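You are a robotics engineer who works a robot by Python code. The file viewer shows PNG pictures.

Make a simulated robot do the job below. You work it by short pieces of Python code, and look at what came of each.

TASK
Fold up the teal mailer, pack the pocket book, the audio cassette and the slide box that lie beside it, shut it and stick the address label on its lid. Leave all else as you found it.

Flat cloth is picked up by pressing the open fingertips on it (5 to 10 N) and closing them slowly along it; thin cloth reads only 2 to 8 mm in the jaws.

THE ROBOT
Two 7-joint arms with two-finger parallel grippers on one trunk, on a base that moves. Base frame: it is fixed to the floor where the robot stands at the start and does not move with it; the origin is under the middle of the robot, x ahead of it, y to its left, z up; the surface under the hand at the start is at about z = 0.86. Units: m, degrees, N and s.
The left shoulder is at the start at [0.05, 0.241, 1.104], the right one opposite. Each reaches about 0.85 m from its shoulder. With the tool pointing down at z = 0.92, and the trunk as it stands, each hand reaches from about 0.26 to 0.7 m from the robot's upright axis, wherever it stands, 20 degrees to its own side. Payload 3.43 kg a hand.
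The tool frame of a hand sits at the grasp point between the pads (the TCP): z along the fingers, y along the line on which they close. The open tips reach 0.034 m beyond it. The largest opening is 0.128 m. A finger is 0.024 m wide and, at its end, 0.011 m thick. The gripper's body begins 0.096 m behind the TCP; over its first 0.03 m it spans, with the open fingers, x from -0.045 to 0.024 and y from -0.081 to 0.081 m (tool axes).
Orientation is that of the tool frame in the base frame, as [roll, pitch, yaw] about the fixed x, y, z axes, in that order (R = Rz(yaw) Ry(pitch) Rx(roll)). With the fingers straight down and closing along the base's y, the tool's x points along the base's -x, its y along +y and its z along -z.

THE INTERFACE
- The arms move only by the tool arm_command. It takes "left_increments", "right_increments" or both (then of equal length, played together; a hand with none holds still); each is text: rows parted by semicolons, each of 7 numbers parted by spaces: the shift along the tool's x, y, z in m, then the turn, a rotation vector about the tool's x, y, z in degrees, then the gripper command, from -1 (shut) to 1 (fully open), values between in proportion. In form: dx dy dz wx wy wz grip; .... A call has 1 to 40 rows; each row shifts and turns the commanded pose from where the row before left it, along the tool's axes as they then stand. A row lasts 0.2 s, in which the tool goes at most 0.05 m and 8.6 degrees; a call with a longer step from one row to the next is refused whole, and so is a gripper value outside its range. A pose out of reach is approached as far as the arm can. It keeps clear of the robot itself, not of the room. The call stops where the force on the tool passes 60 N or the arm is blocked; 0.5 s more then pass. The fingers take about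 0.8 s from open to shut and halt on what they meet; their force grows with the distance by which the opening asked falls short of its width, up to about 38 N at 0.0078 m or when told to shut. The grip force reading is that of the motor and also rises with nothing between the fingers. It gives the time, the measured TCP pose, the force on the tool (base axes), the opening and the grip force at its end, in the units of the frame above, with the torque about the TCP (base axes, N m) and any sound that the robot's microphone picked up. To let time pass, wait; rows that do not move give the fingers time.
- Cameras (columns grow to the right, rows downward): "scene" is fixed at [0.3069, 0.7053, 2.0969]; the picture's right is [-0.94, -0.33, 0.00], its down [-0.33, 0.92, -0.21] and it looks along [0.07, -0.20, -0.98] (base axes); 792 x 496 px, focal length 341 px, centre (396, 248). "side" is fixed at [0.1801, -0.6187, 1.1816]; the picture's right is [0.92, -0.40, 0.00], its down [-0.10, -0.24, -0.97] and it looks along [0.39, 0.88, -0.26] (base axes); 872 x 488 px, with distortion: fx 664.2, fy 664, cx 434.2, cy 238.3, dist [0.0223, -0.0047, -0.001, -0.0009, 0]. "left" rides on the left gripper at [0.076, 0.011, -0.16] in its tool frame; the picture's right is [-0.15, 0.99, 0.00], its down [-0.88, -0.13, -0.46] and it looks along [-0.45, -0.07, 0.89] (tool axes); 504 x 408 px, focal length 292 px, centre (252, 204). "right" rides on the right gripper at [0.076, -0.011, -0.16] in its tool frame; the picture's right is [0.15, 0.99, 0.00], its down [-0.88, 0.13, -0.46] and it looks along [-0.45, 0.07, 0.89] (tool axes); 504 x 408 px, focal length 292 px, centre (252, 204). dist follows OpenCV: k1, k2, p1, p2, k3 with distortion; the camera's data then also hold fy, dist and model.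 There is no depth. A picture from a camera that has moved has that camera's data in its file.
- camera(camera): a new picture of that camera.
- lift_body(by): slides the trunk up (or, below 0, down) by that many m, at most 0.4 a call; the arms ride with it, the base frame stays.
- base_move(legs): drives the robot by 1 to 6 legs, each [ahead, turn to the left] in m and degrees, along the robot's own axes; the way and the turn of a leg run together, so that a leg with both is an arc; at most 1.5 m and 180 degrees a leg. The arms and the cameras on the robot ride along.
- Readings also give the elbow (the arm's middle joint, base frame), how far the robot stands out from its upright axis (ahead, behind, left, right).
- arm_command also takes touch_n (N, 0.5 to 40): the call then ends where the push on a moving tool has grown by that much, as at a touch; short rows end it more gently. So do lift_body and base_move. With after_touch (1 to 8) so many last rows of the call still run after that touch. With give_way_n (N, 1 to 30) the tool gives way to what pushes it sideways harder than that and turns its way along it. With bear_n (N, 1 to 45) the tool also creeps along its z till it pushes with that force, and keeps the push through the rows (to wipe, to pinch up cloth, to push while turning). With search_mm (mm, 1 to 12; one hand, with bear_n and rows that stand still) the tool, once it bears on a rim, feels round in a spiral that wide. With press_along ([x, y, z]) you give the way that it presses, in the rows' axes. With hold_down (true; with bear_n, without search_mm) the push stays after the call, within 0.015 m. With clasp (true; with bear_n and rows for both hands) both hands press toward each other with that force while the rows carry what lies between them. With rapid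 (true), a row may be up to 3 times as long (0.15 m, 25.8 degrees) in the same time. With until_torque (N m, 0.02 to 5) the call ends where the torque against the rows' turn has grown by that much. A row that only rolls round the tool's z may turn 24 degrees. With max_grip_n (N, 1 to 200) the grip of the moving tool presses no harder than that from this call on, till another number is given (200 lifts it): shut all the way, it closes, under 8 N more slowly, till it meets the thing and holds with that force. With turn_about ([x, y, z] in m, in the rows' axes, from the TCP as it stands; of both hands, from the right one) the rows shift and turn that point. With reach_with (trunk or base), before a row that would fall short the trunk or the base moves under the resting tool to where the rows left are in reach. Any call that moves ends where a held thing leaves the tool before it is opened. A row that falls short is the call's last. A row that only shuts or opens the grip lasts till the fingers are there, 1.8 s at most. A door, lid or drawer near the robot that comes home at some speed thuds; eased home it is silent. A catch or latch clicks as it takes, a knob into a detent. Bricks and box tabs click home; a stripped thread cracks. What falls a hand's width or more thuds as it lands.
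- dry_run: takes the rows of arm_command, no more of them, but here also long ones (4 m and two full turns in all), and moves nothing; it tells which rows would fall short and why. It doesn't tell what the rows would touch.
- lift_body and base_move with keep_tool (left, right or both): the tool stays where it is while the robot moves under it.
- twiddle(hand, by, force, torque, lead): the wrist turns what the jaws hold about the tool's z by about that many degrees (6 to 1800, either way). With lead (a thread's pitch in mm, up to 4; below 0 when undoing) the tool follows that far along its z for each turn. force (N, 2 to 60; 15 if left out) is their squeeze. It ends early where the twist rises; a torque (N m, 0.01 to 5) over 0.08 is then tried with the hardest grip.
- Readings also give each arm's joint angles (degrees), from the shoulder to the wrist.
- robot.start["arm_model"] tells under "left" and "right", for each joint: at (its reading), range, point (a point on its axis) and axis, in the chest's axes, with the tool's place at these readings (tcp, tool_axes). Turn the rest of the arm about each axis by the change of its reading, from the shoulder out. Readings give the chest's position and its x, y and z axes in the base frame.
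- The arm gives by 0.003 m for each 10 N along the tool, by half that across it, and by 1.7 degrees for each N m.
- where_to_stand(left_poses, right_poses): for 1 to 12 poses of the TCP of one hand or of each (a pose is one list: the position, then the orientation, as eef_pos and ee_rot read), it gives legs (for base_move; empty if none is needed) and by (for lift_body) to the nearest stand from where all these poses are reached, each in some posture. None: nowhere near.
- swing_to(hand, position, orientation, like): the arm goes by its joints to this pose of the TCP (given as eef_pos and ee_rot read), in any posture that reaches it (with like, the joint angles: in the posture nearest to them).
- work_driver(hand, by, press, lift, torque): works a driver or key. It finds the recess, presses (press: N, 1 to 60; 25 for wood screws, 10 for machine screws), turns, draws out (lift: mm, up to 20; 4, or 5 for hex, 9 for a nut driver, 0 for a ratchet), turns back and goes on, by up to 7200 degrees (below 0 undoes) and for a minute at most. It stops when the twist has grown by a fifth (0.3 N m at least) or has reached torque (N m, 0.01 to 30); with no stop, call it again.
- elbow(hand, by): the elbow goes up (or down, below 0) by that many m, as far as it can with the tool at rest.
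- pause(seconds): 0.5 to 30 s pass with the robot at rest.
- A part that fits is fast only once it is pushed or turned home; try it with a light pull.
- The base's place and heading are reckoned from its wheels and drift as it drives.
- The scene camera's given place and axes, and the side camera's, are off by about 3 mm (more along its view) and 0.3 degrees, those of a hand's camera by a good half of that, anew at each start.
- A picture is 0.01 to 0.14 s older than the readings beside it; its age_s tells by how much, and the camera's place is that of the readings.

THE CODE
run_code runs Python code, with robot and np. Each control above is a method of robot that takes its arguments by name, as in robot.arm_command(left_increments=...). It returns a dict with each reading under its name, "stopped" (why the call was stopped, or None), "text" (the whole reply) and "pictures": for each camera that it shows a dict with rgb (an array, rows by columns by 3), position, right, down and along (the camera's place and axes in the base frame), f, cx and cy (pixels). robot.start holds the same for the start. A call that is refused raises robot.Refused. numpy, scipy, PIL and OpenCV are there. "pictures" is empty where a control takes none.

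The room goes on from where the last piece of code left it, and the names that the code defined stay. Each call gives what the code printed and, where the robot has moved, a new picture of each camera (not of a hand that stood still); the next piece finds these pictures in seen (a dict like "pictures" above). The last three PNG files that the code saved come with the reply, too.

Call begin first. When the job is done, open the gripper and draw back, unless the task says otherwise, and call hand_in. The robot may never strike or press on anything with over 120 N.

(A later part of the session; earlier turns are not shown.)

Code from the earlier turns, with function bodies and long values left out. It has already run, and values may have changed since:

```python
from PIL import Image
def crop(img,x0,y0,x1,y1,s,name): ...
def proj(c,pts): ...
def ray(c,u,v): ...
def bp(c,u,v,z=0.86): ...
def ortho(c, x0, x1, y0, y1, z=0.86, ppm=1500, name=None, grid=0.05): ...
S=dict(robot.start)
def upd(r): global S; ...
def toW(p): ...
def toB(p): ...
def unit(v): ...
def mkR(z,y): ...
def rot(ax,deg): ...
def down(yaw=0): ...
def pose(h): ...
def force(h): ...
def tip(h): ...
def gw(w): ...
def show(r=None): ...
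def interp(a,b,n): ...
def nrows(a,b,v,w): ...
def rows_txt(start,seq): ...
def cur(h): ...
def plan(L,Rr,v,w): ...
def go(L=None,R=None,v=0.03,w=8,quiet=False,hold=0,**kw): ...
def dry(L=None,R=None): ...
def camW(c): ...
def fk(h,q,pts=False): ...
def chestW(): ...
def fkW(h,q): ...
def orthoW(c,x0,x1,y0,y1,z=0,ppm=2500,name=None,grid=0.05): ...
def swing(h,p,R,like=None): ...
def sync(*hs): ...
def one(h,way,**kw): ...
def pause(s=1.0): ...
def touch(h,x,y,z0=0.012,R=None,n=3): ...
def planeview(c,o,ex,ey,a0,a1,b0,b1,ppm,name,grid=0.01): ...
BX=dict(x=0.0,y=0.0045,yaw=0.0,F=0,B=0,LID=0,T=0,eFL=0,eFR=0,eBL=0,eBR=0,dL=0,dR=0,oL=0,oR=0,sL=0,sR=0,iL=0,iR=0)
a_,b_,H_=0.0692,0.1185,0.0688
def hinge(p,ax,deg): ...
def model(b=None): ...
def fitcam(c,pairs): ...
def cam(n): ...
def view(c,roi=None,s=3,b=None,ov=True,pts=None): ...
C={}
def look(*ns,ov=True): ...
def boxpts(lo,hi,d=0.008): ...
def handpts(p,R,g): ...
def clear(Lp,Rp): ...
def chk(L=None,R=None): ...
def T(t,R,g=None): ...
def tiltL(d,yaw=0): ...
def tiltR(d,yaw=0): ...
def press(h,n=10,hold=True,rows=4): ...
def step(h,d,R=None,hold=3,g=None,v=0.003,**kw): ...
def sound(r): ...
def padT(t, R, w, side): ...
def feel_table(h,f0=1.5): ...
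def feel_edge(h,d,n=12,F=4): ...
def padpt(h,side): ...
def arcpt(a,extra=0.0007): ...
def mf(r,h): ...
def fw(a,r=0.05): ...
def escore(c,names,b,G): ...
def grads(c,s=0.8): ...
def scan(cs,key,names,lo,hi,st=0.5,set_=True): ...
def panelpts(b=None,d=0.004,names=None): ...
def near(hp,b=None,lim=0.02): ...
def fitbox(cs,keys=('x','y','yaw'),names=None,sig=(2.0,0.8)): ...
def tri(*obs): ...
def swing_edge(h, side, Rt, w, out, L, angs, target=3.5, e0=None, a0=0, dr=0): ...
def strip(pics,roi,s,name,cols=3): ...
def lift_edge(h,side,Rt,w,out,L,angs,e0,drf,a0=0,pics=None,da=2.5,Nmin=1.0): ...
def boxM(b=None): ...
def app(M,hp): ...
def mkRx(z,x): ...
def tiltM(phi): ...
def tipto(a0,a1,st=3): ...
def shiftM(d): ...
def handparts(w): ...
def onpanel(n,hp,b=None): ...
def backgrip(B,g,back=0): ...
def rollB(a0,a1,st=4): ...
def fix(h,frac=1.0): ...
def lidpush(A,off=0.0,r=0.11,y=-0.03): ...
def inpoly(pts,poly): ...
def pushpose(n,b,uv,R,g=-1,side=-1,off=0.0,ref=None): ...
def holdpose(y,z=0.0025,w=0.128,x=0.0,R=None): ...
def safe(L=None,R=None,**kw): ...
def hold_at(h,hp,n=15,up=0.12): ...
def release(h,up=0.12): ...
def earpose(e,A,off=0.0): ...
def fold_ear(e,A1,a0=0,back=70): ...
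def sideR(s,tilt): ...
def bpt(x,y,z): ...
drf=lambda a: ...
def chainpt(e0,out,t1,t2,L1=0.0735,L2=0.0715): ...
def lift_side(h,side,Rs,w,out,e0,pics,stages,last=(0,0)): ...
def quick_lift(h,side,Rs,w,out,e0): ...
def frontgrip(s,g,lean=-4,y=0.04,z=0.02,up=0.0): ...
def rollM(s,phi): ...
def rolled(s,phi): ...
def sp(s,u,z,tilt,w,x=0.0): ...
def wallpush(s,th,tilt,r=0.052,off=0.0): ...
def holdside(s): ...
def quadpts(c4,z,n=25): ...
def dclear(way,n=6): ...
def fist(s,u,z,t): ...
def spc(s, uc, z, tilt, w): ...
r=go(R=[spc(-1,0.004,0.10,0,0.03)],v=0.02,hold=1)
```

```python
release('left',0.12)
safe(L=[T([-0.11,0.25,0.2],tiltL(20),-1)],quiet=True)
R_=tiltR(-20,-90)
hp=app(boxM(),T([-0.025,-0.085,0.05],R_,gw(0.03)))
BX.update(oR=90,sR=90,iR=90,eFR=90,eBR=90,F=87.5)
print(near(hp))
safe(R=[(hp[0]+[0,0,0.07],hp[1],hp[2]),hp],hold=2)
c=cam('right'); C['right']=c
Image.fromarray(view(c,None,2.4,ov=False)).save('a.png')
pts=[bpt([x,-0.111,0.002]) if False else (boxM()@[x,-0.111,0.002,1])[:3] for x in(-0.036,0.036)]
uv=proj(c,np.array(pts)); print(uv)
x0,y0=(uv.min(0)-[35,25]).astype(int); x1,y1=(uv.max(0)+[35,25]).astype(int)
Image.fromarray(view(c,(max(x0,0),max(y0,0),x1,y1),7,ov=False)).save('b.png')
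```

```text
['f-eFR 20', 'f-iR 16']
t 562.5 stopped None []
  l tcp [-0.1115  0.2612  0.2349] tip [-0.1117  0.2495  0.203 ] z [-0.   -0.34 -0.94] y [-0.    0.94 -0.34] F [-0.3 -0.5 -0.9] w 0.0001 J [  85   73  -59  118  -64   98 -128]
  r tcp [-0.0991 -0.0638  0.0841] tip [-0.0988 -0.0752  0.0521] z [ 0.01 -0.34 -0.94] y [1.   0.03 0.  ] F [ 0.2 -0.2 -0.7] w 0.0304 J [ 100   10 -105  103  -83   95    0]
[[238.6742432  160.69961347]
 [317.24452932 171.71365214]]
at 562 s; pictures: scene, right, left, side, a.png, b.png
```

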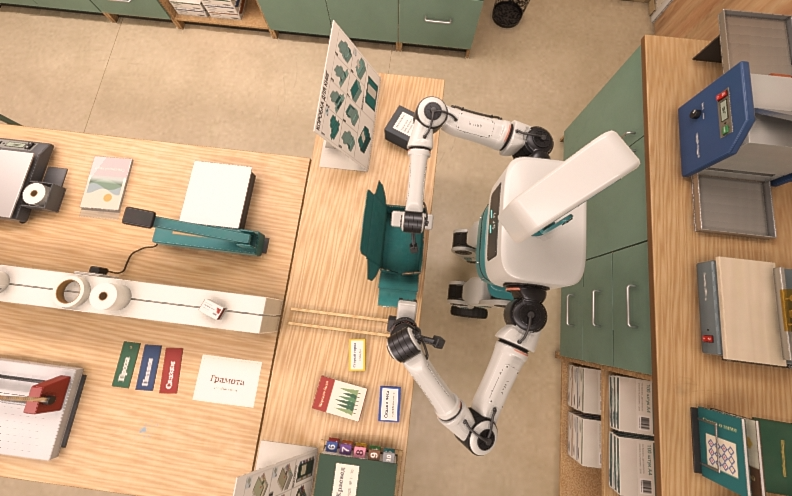

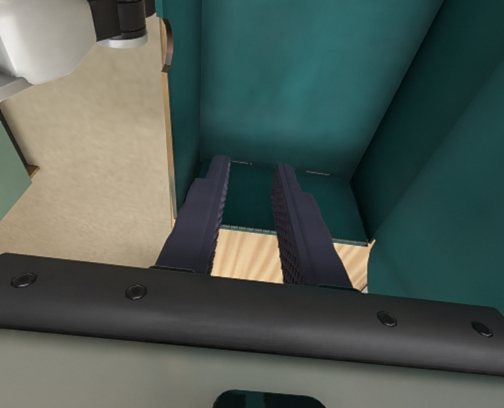

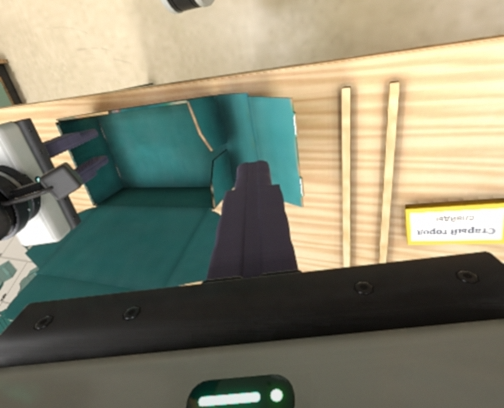

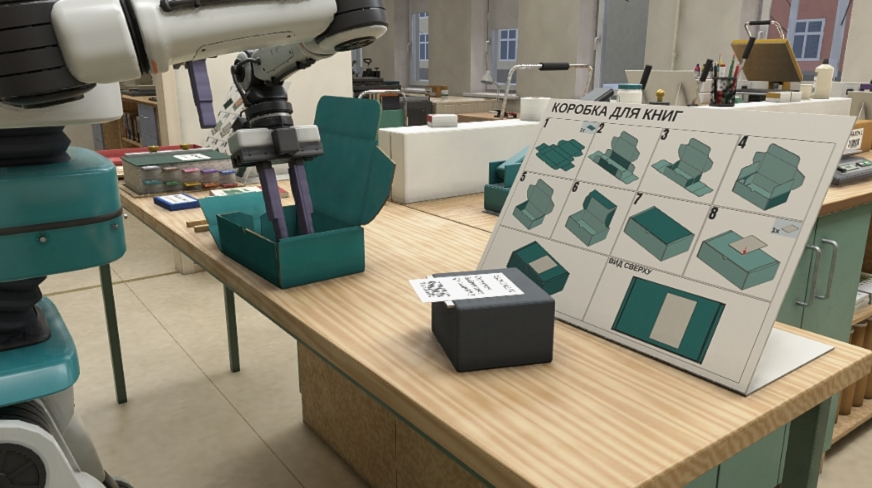

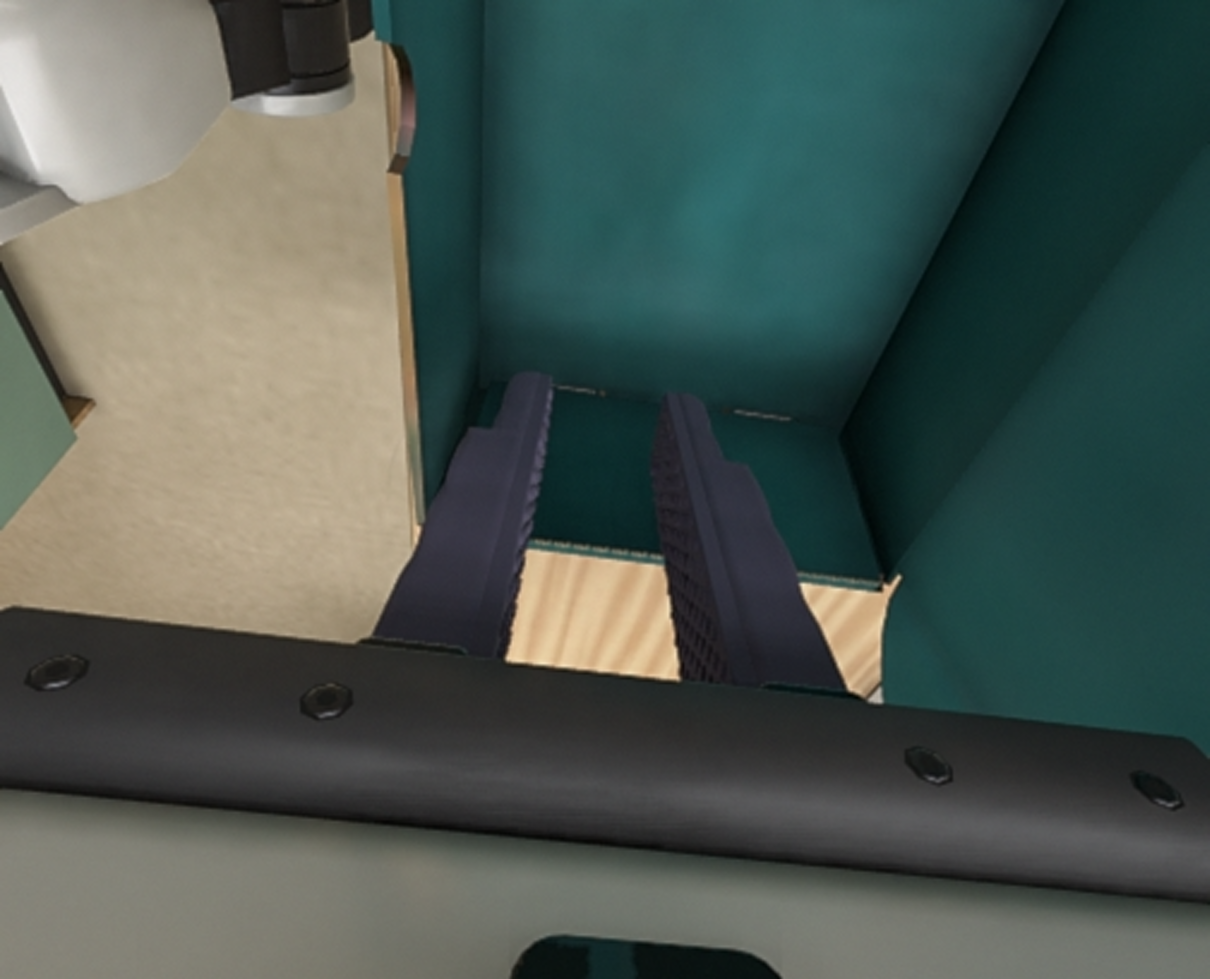

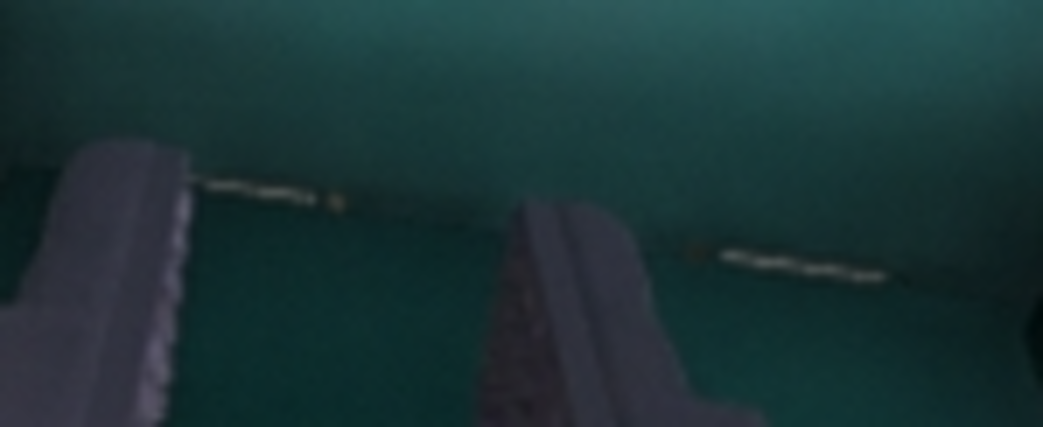

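```python
LOG=[]
KNOWN=set(r.keys())|{'right_still pressing with'}
def upd(r):
    global S
    for k,v in r.items():
        if k!='pictures': S[k]=v
    LOG.append(r.get('text',''))
    new=[k for k in r if k not in KNOWN and 'joints allow' not in k]
    if new: print('   !!',{k:r[k] for k in new})
    s=sound(r)
    if s: print('   SOUND',s)
    return r
safe(R=[(hp[0]+[0,0,0.07],hp[1],hp[2]),spc(-1,0.02,0.12,0,0.0)],quiet=True)
cs=[cam('side'),cam('scene')]; fitbox(cs,('x','y','yaw','F','LID'),names=['base','F','oR','oL','iL','LID','T','dR','dL'])
HL=holdside(1); hold_at('left',HL,20)
A=spc(-1,0.028,0.010,-6,0.0); print(near(A),clear(HL,A))
safe(R=[spc(-1,0.032,0.08,-6,0.0),A],v=0.02,hold=1); fix('right',0.8)
for uc in (0.023,0.021,0.0195,0.018,0.0165,0.015):
    r=go(R=[spc(-1,uc,0.010,-6,0.0)],v=0.002,hold=3,quiet=True); f=mf(r,'right'); print(uc,f,tip('right').round(4))
    if f[1]>12: break
look('left','right',ov=False)
```

```text
{'x': -0.0762, 'y': 0.0072, 'yaw': 1.2479, 'F': 86.2193, 'LID': -13.3471}
fix left [ 0.0005 -0.0021  0.0002]
   !! {'stopped in row 6 (left hand)': "the force on the tool changed by as much as was asked; the commanded pose now lies on the row's line, as far along as the tool got"}
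   !! {'left_mean force': [-2.72, 3.15, 12.83], 'right_mean force': [-0.18, 0.02, -0.2]}
t 571.5 stopped None []
  l tcp [-0.0783  0.0553  0.0342] tip [-0.0777  0.0341  0.0076] z [ 0.02 -0.62 -0.78] y [-0.01  0.78 -0.62] F [-2.8  4.8 19. ] w 0.0001 J [  59   50  -76  116  -93   55 -121]
  r tcp [-0.0766 -0.0895  0.1548] tip [-0.0764 -0.0891  0.1208] z [ 0.    0.01 -1.  ] y [-0.02  1.    0.01] F [0.1 0.7 0.5] w 0.0 J [  98   31  -88  111  -82   92 -101]
['f-base 8', 'f-eFR 13', 'f-eBR 13', 'f-oR 16', 'f-sR 11', 'f-iR 10'] 0.038
t 574.0 stopped None []
  l tcp [-0.0782  0.0553  0.0341] tip [-0.0777  0.0341  0.0075] z [ 0.02 -0.62 -0.78] y [-0.01  0.78 -0.62] F [-2.7  4.  18.7] w 0.0001 J [  59   50  -76  116  -93   55 -121]
  r tcp [-0.0739 -0.079   0.0422] tip [-0.0736 -0.0822  0.0084] z [ 0.01 -0.1  -1.  ] y [-0.03  1.   -0.1 ] F [0.3 0.3 0.6] w 0.0 J [ 89  24 -99 107 -95  87 -98]
fix right [ 0.0003  0.0015 -0.0013]
   !! {'left_mean force': [-3.56, 3.47, 19.12], 'right_mean force': [0.0, -0.27, -0.06]}
0.023 [-0.1 -0.3 -0.1] [-0.0754 -0.0897  0.0109]
   !! {'left_mean force': [-3.65, 2.87, 18.95], 'right_mean force': [0.17, 1.65, -0.09]}
0.021 [ 0.5  1.6 -0.1] [-0.075  -0.0913  0.0107]
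   !! {'left_mean force': [-2.92, 2.68, 19.14], 'right_mean force': [-1.22, 4.18, 0.65]}
0.0195 [-0.3  4.3  0.6] [-0.0751 -0.0913  0.0107]
   !! {'left_mean force': [-2.97, 1.68, 18.63], 'right_mean force': [-1.07, 4.84, 0.83]}
0.018 [-0.   5.   0.8] [-0.0747 -0.0906  0.0103]
   !! {'left_mean force': [-2.11, 1.6, 19.37], 'right_mean force': [0.03, 6.99, 0.8]}
0.0165 [1.5 6.8 0.8] [-0.0749 -0.0921  0.0103]
   !! {'left_mean force': [-1.11, 0.68, 19.74], 'right_mean force': [-0.29, 6.51, 0.93]}
0.015 [1.1 6.4 0.9] [-0.0754 -0.0927  0.0098]
at 580 s; pictures: scene, right, left, side, a.png, b.png
```

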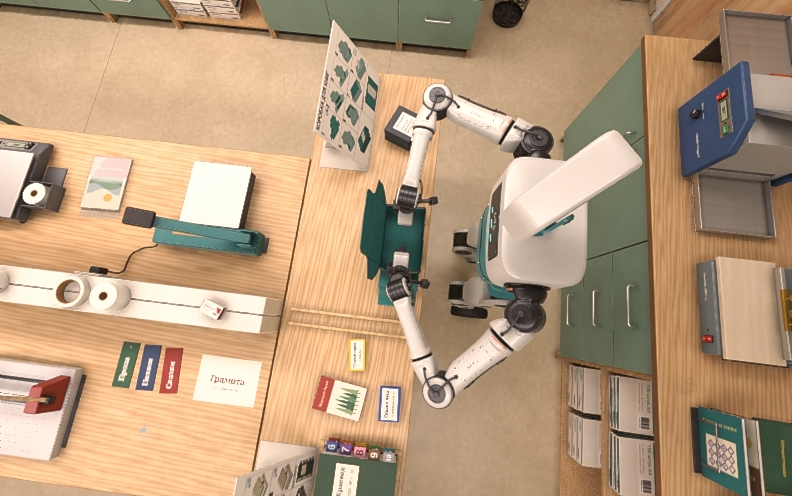

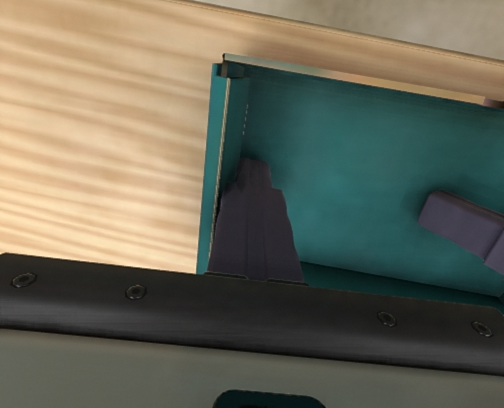

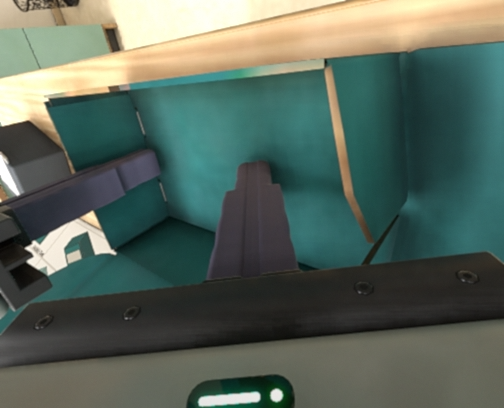

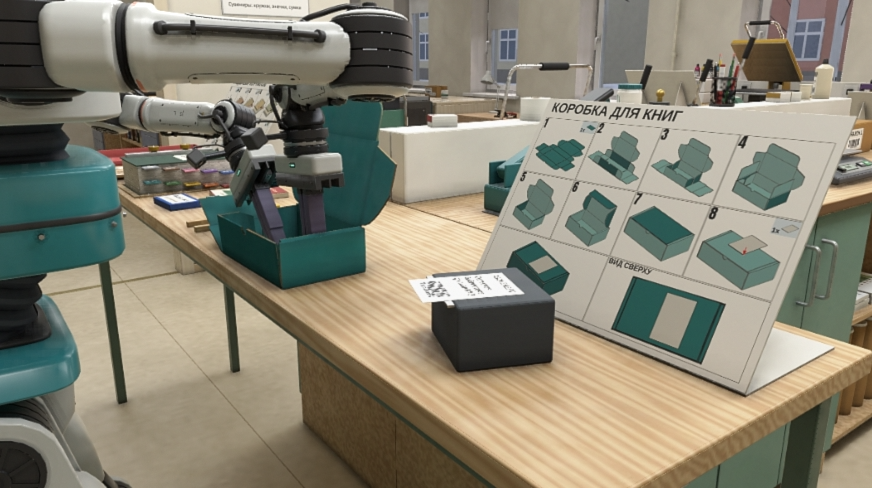

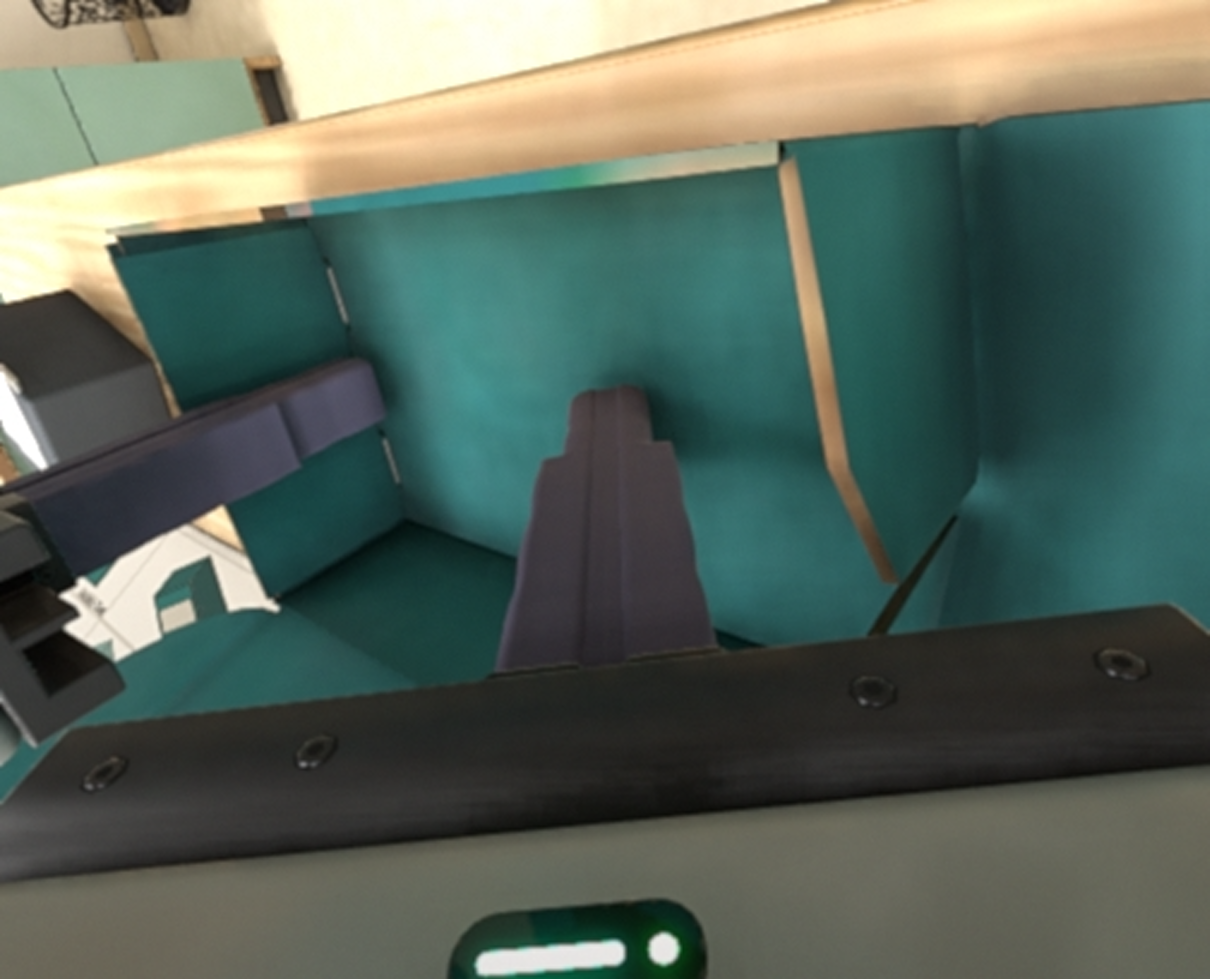

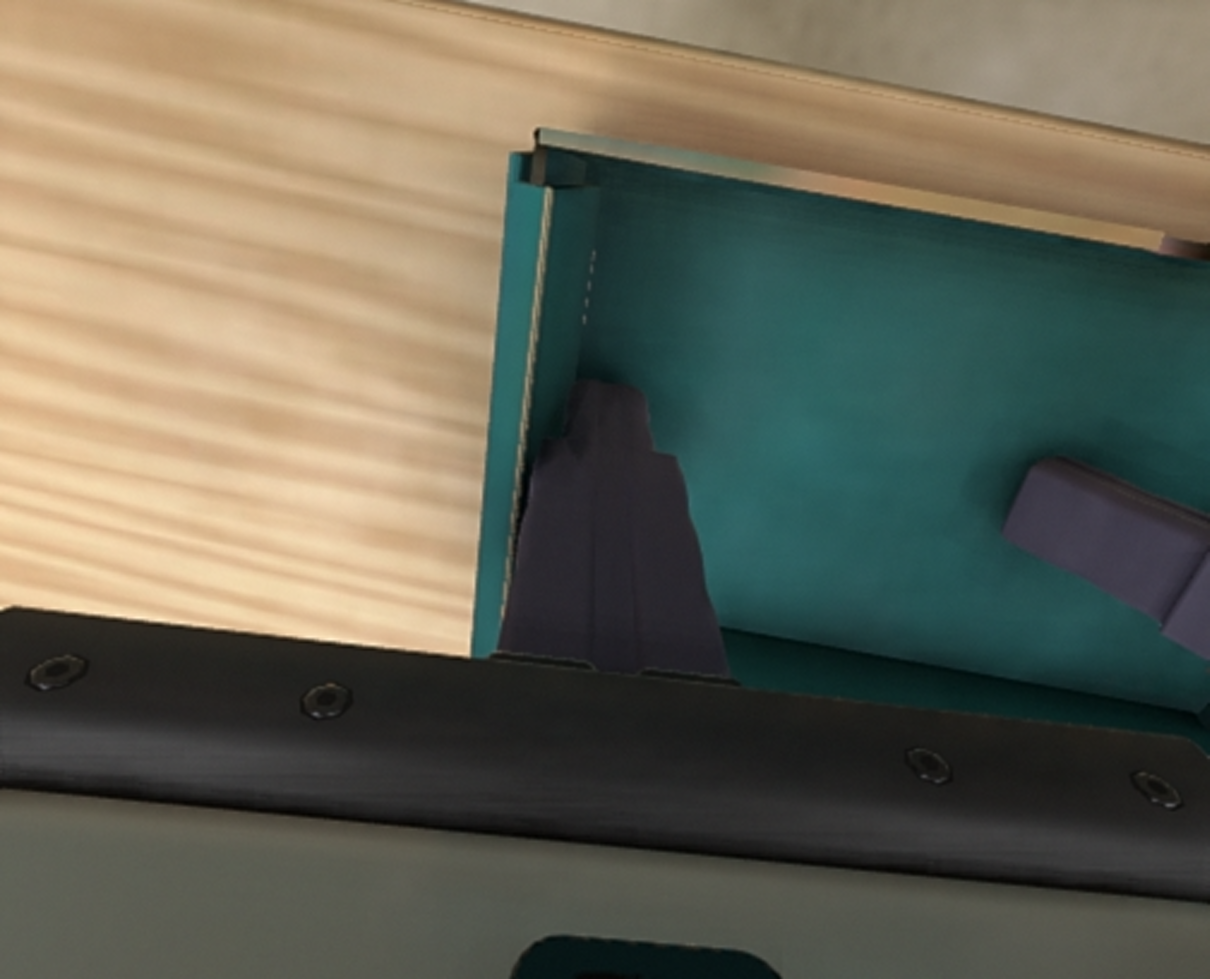

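```python
KNOWN|={'left_mean force','right_mean force'}
def spi(s,u,z,tilt,w,x=0.0):   # pad edge of the inner finger at (u,z)
    R=tiltL(tilt) if s>0 else tiltR(tilt)
    return app(boxM(),padT([x,s*(b_+0.00115-u),z],R,w,-s))
safe(R=[spc(-1,0.03,0.012,-6,0.0),spc(-1,0.03,0.09,-6,0.0),spi(-1,0.02,0.09,-5,0.04)],hold=3,quiet=True)
A=spi(-1,0.016,0.008,-5,0.04); print(near(A),clear(HL,A))
safe(R=[A],v=0.02,hold=1); fix('right',0.8)
for u in (0.011,0.008,0.005,0.002,-0.001,-0.004):
    r=go(R=[spi(-1,u,0.008,-5,0.04)],v=0.002,hold=3,quiet=True); f=mf(r,'right'); print(u,f,tip('right').round(4),S['right_gripper_width'],mf(r,'left'))
    if f[1]>11: break
look('left','right',ov=False)
```

```text
['f-base 6', 'f-eFR 12', 'f-eBR 12', 'f-oR 15', 'f-sR 14', 'f-iR 9'] 0.073
t 583.3 stopped None []
  l tcp [-0.0783  0.0531  0.0342] tip [-0.0776  0.0318  0.0077] z [ 0.02 -0.63 -0.78] y [-0.01  0.78 -0.63] F [-0.9  1.6 19.6] w 0.0001 J [  59   50  -76  116  -93   55 -121]
  r tcp [-0.0752 -0.1139  0.0446] tip [-0.0751 -0.1166  0.0107] z [ 0.01 -0.08 -1.  ] y [-0.02  1.   -0.08] F [ 0.1 -0.7  0.7] w 0.0401 J [  88   31  -98  111  -96   86 -100]
fix right [-0.0013 -0.0005  0.0008]
0.011 [ 0.3 -0.2 -0.1] [-0.0737 -0.1199  0.0096] 0.0401 [-0.5  1.6 19.7]
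0.008 [0.4 0.1 0.2] [-0.0708 -0.1232  0.0097] 0.0401 [-0.9  1.4 20.1]
0.005 [ 1.   4.8 -2.5] [-0.0729 -0.1238  0.0101] 0.0405 [-0.9  1.  19.9]
0.002 [ 1.6  6.5 -2. ] [-0.0725 -0.1258  0.0101] 0.0411 [-1.1  0.5 19.7]
-0.001 [ 0.6  9.7 -0.3] [-0.0731 -0.1277  0.0095] 0.041 [-0.6 -1.1 19.4]
-0.004 [-0.3 10.3 -1.4] [-0.0729 -0.1306  0.0095] 0.0414 [-0.3 -2.8 18.8]
at 590 s; pictures: scene, right, side, a.png, b.png
```

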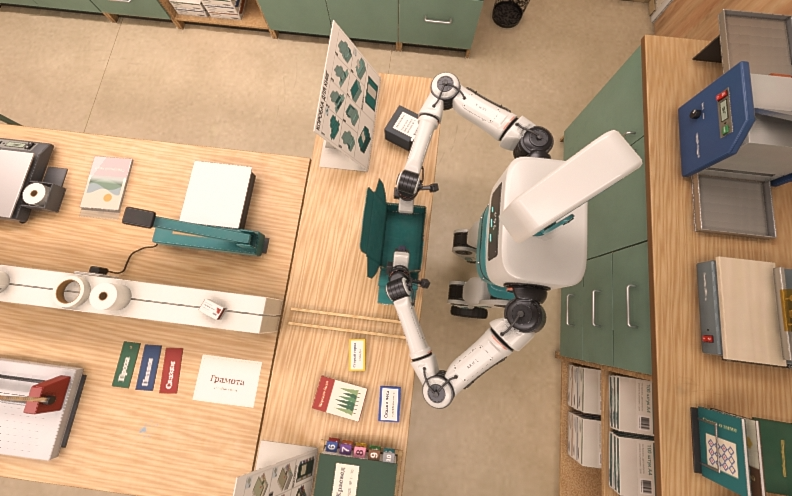

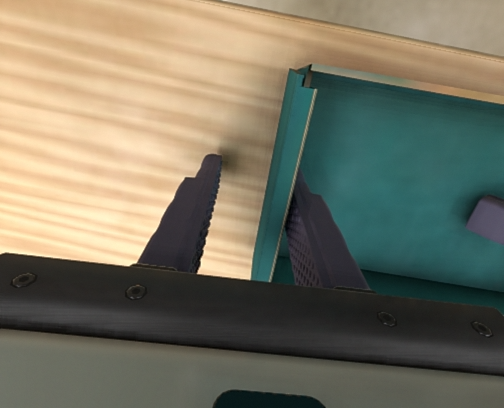

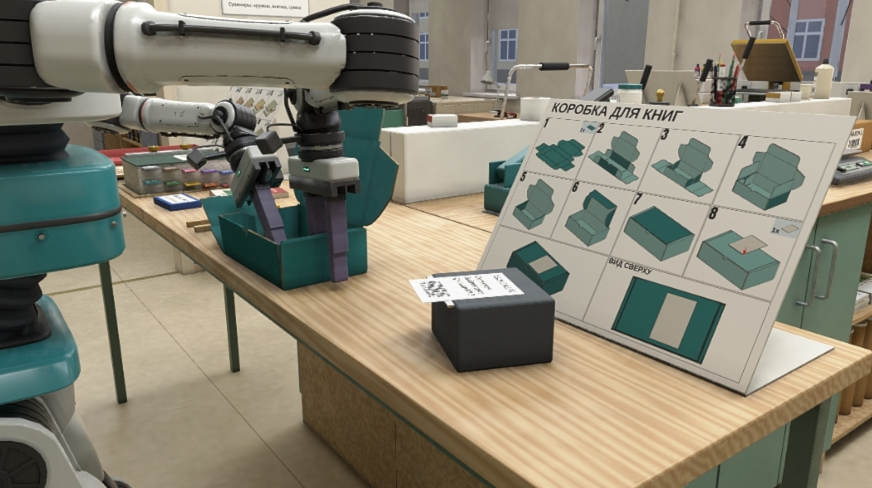

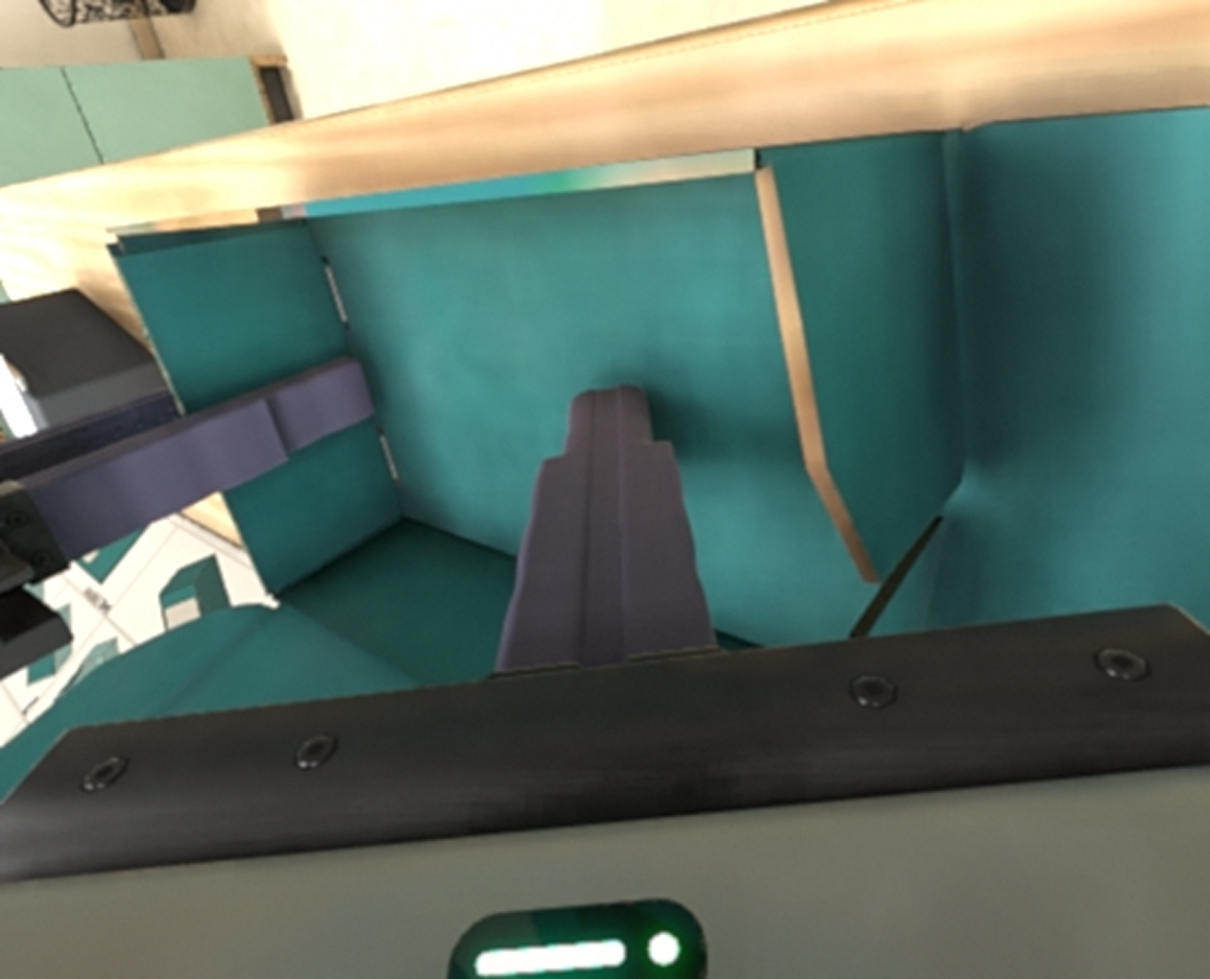

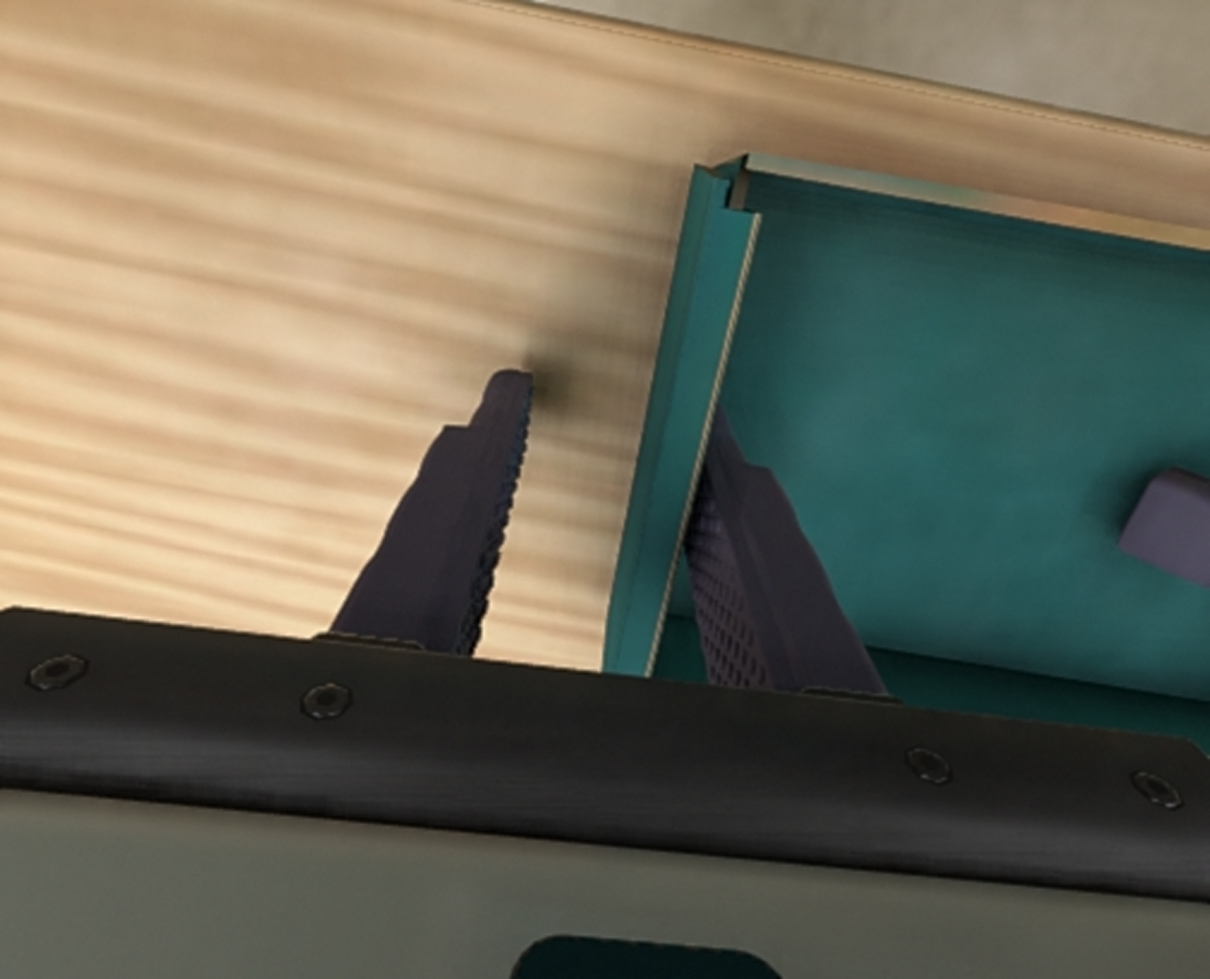

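```python
go(R=[spi(-1,0.010,0.009,-5,0.04),spi(-1,0.014,0.10,-5,0.04)],v=0.02,quiet=True)
release('left',0.12)
safe(L=[T([-0.10,0.30,0.2],tiltL(20),-1)],R=[T([-0.11,-0.2,0.22],tiltR(20),-1)],quiet=True,hold=2)
cs=[cam('side'),cam('scene')]; fitbox(cs,('x','y','yaw','F','LID','oL'),names=['base','F','oR','oL','iL','LID','T','dR','dL'])
fitbox(cs+[cam('left'),cam('right')],('x','y','yaw','F','LID','oL'),names=['base','F','oR','oL','iL','LID','T','dR','dL'])
HR=holdside(-1); print(near(HR),[near((HR[0]+[0,0,d],HR[1],-1)) for d in(0.03,0.08)])
look('scene','side','left')
```

```text
{'x': -0.0758, 'y': 0.0011, 'yaw': 1.1071, 'F': 86.1429, 'LID': -13.2504, 'oL': 30.8414}
{'x': -0.0746, 'y': 0.0041, 'yaw': 1.3827, 'F': 86.0079, 'LID': -12.8481, 'oL': 32.2047}
['f-base 1', 'f-oR 17', 'f-sR 12', 'f-iR 12'] [[], []]
at 597 s; pictures: scene, right, left, side, a.png, b.png, c.png
```

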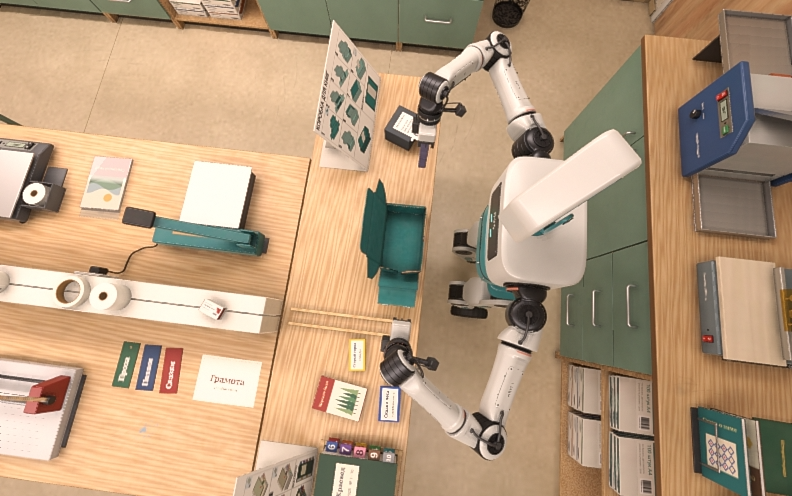

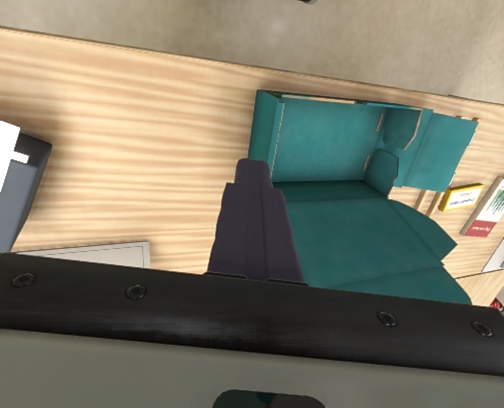

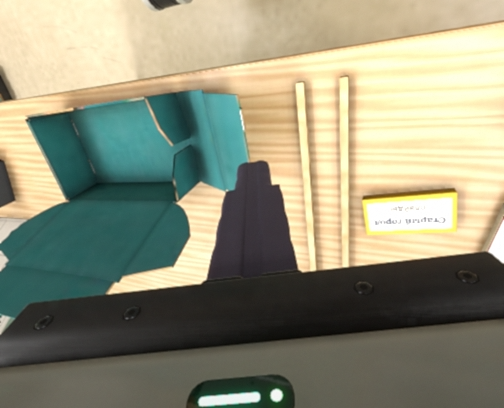

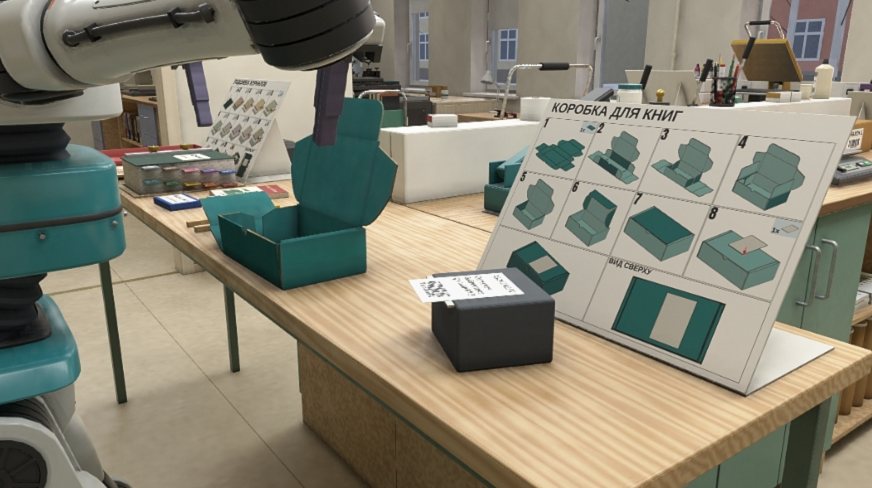

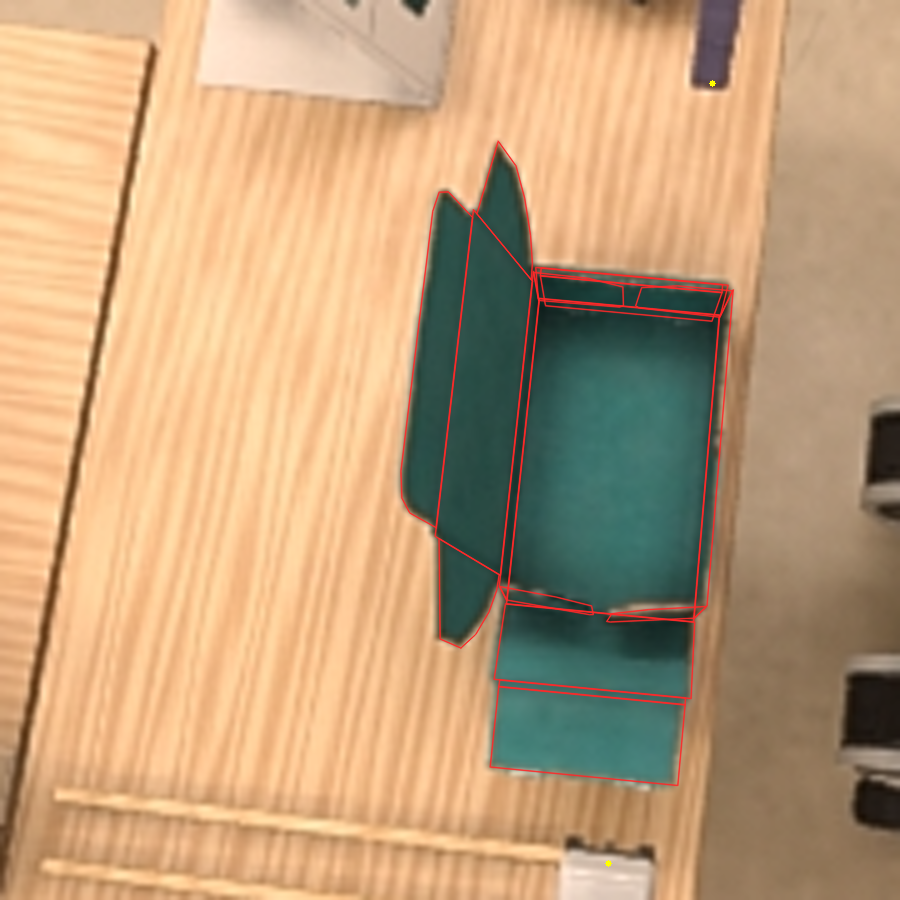

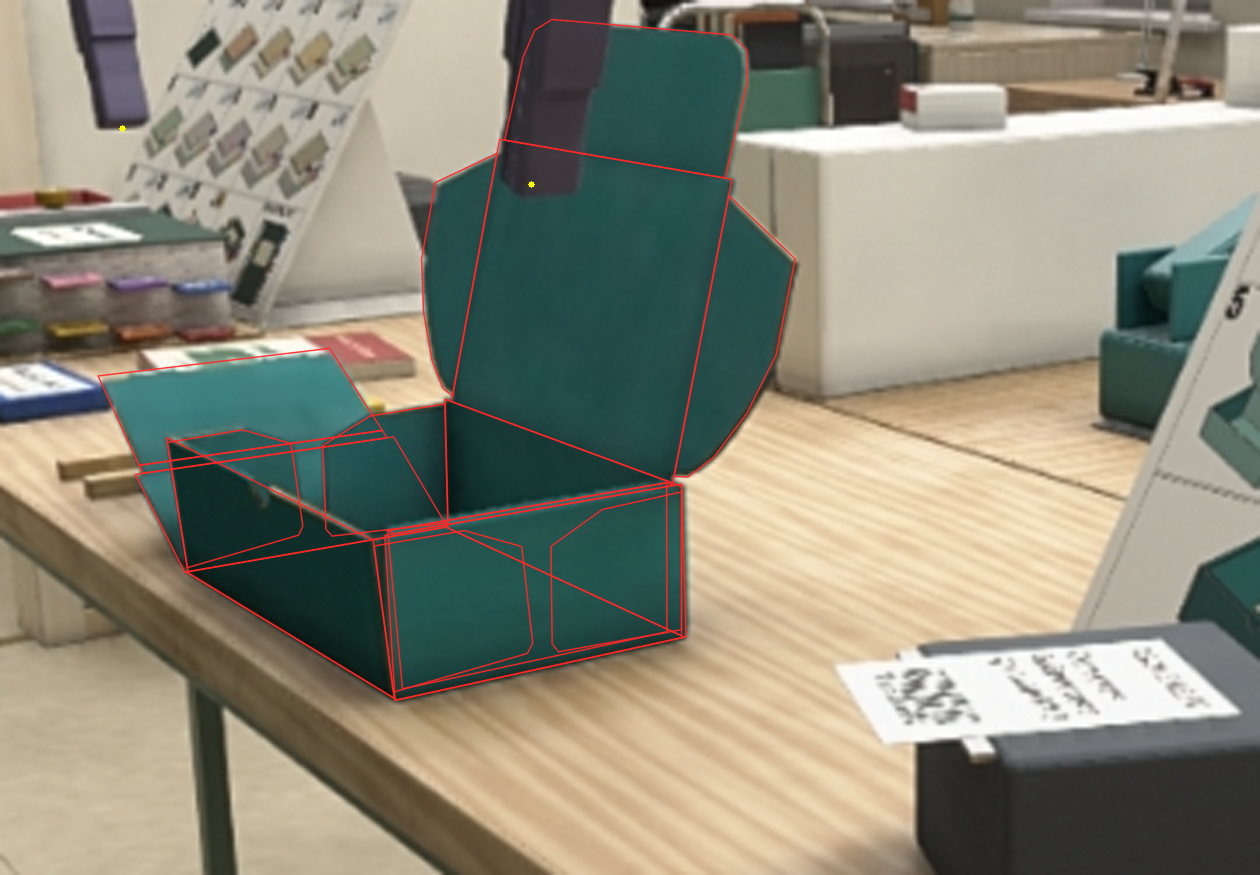

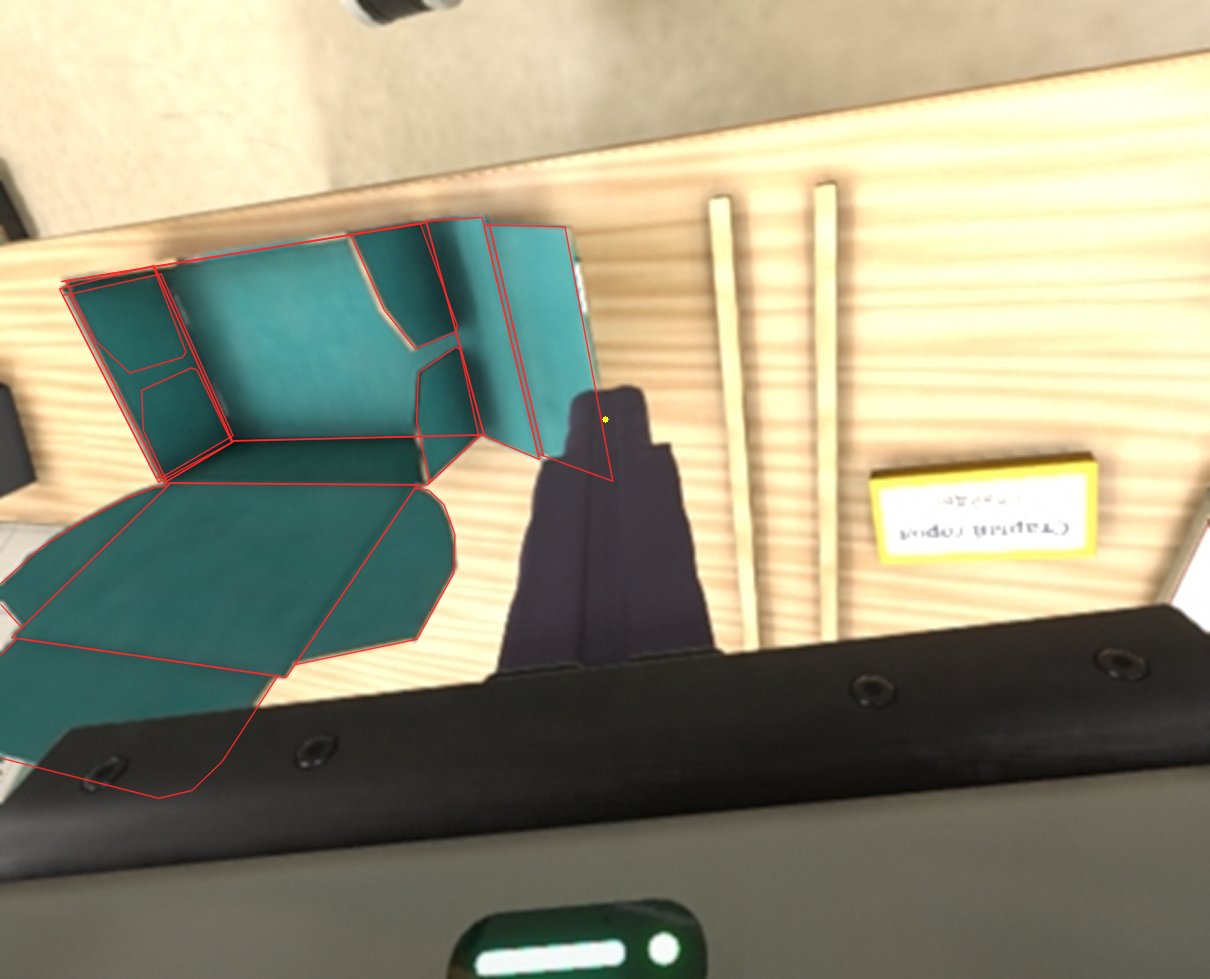

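```python
BX['y']=0.003
HR=holdside(-1); hold_at('right',HR,20)
way=[fist(1,-0.15,0.16,20),fist(1,-0.14,0.05,22),fist(1,-0.135,0.02,24)]
print([near(q) for q in way])
safe(L=way[:2],hold=1,quiet=True); fix('left',0.7)
way=[way[2],fist(1,-0.095,0.026,33),wallpush(1,35,38,r=0.06,off=0.002),wallpush(1,45,42,r=0.056),wallpush(1,60,45),wallpush(1,75,48),wallpush(1,86,50)]
r=safe(L=way,v=0.01,w=4,hold=3); print(mf(r,'left'))
for th in (90,93):
    r=go(L=[wallpush(1,th,50)],v=0.003,hold=3,quiet=True); f=mf(r,'left'); print(th,f,tip('left').round(4))
    if f[1]>5: break
BX['oL']=92
look('side','right','left')
```

```text
fix right [-0.0015  0.0006 -0.001 ]
   !! {'stopped in row 7 (right hand)': "the force on the tool changed by as much as was asked; the commanded pose now lies on the row's line, as far along as the tool got"}
t 602.7 stopped None []
  l tcp [-0.1031  0.3118  0.2334] tip [-0.103   0.3002  0.2014] z [ 0.   -0.34 -0.94] y [ 0.    0.94 -0.34] F [-0.1 -0.7  0.1] w 0.0001 J [  81   78  -56  112  -66  101 -139]
  r tcp [-0.0732 -0.0455  0.0335] tip [-0.0734 -0.024   0.0071] z [-0.01  0.63 -0.78] y [-0.03  0.78  0.63] F [-2.2 -4.6 19.5] w 0.0 J [  70   48  -87  113  -87   49 -125]
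[[], ['f-iL 16'], ['f-iL 19']]
fix left [-0.0011  0.0001  0.0015]
t 609.9 stopped None []
  l tcp [-0.078   0.1618  0.0715] tip [-0.0772  0.1359  0.0496] z [ 0.02 -0.76 -0.65] y [-0.01  0.65 -0.76] F [-0.4  1.7  0.5] w 0.0001 J [  54   71  -68  114  -61   54 -154]
  r tcp [-0.073  -0.0453  0.0333] tip [-0.0734 -0.0238  0.007 ] z [-0.01  0.63 -0.77] y [-0.03  0.77  0.63] F [-3.3 -3.8 20.7] w 0.0 J [  70   48  -87  113  -86   50 -124]
[-0.2  1.4 -1.6]
90 [0.  1.4 0. ] [-0.0786  0.1315  0.051 ]
93 [-1.1  4.3  1.1] [-0.0771  0.13    0.0534]
at 612 s; pictures: scene, right, left, side, a.png, b.png, c.png
```

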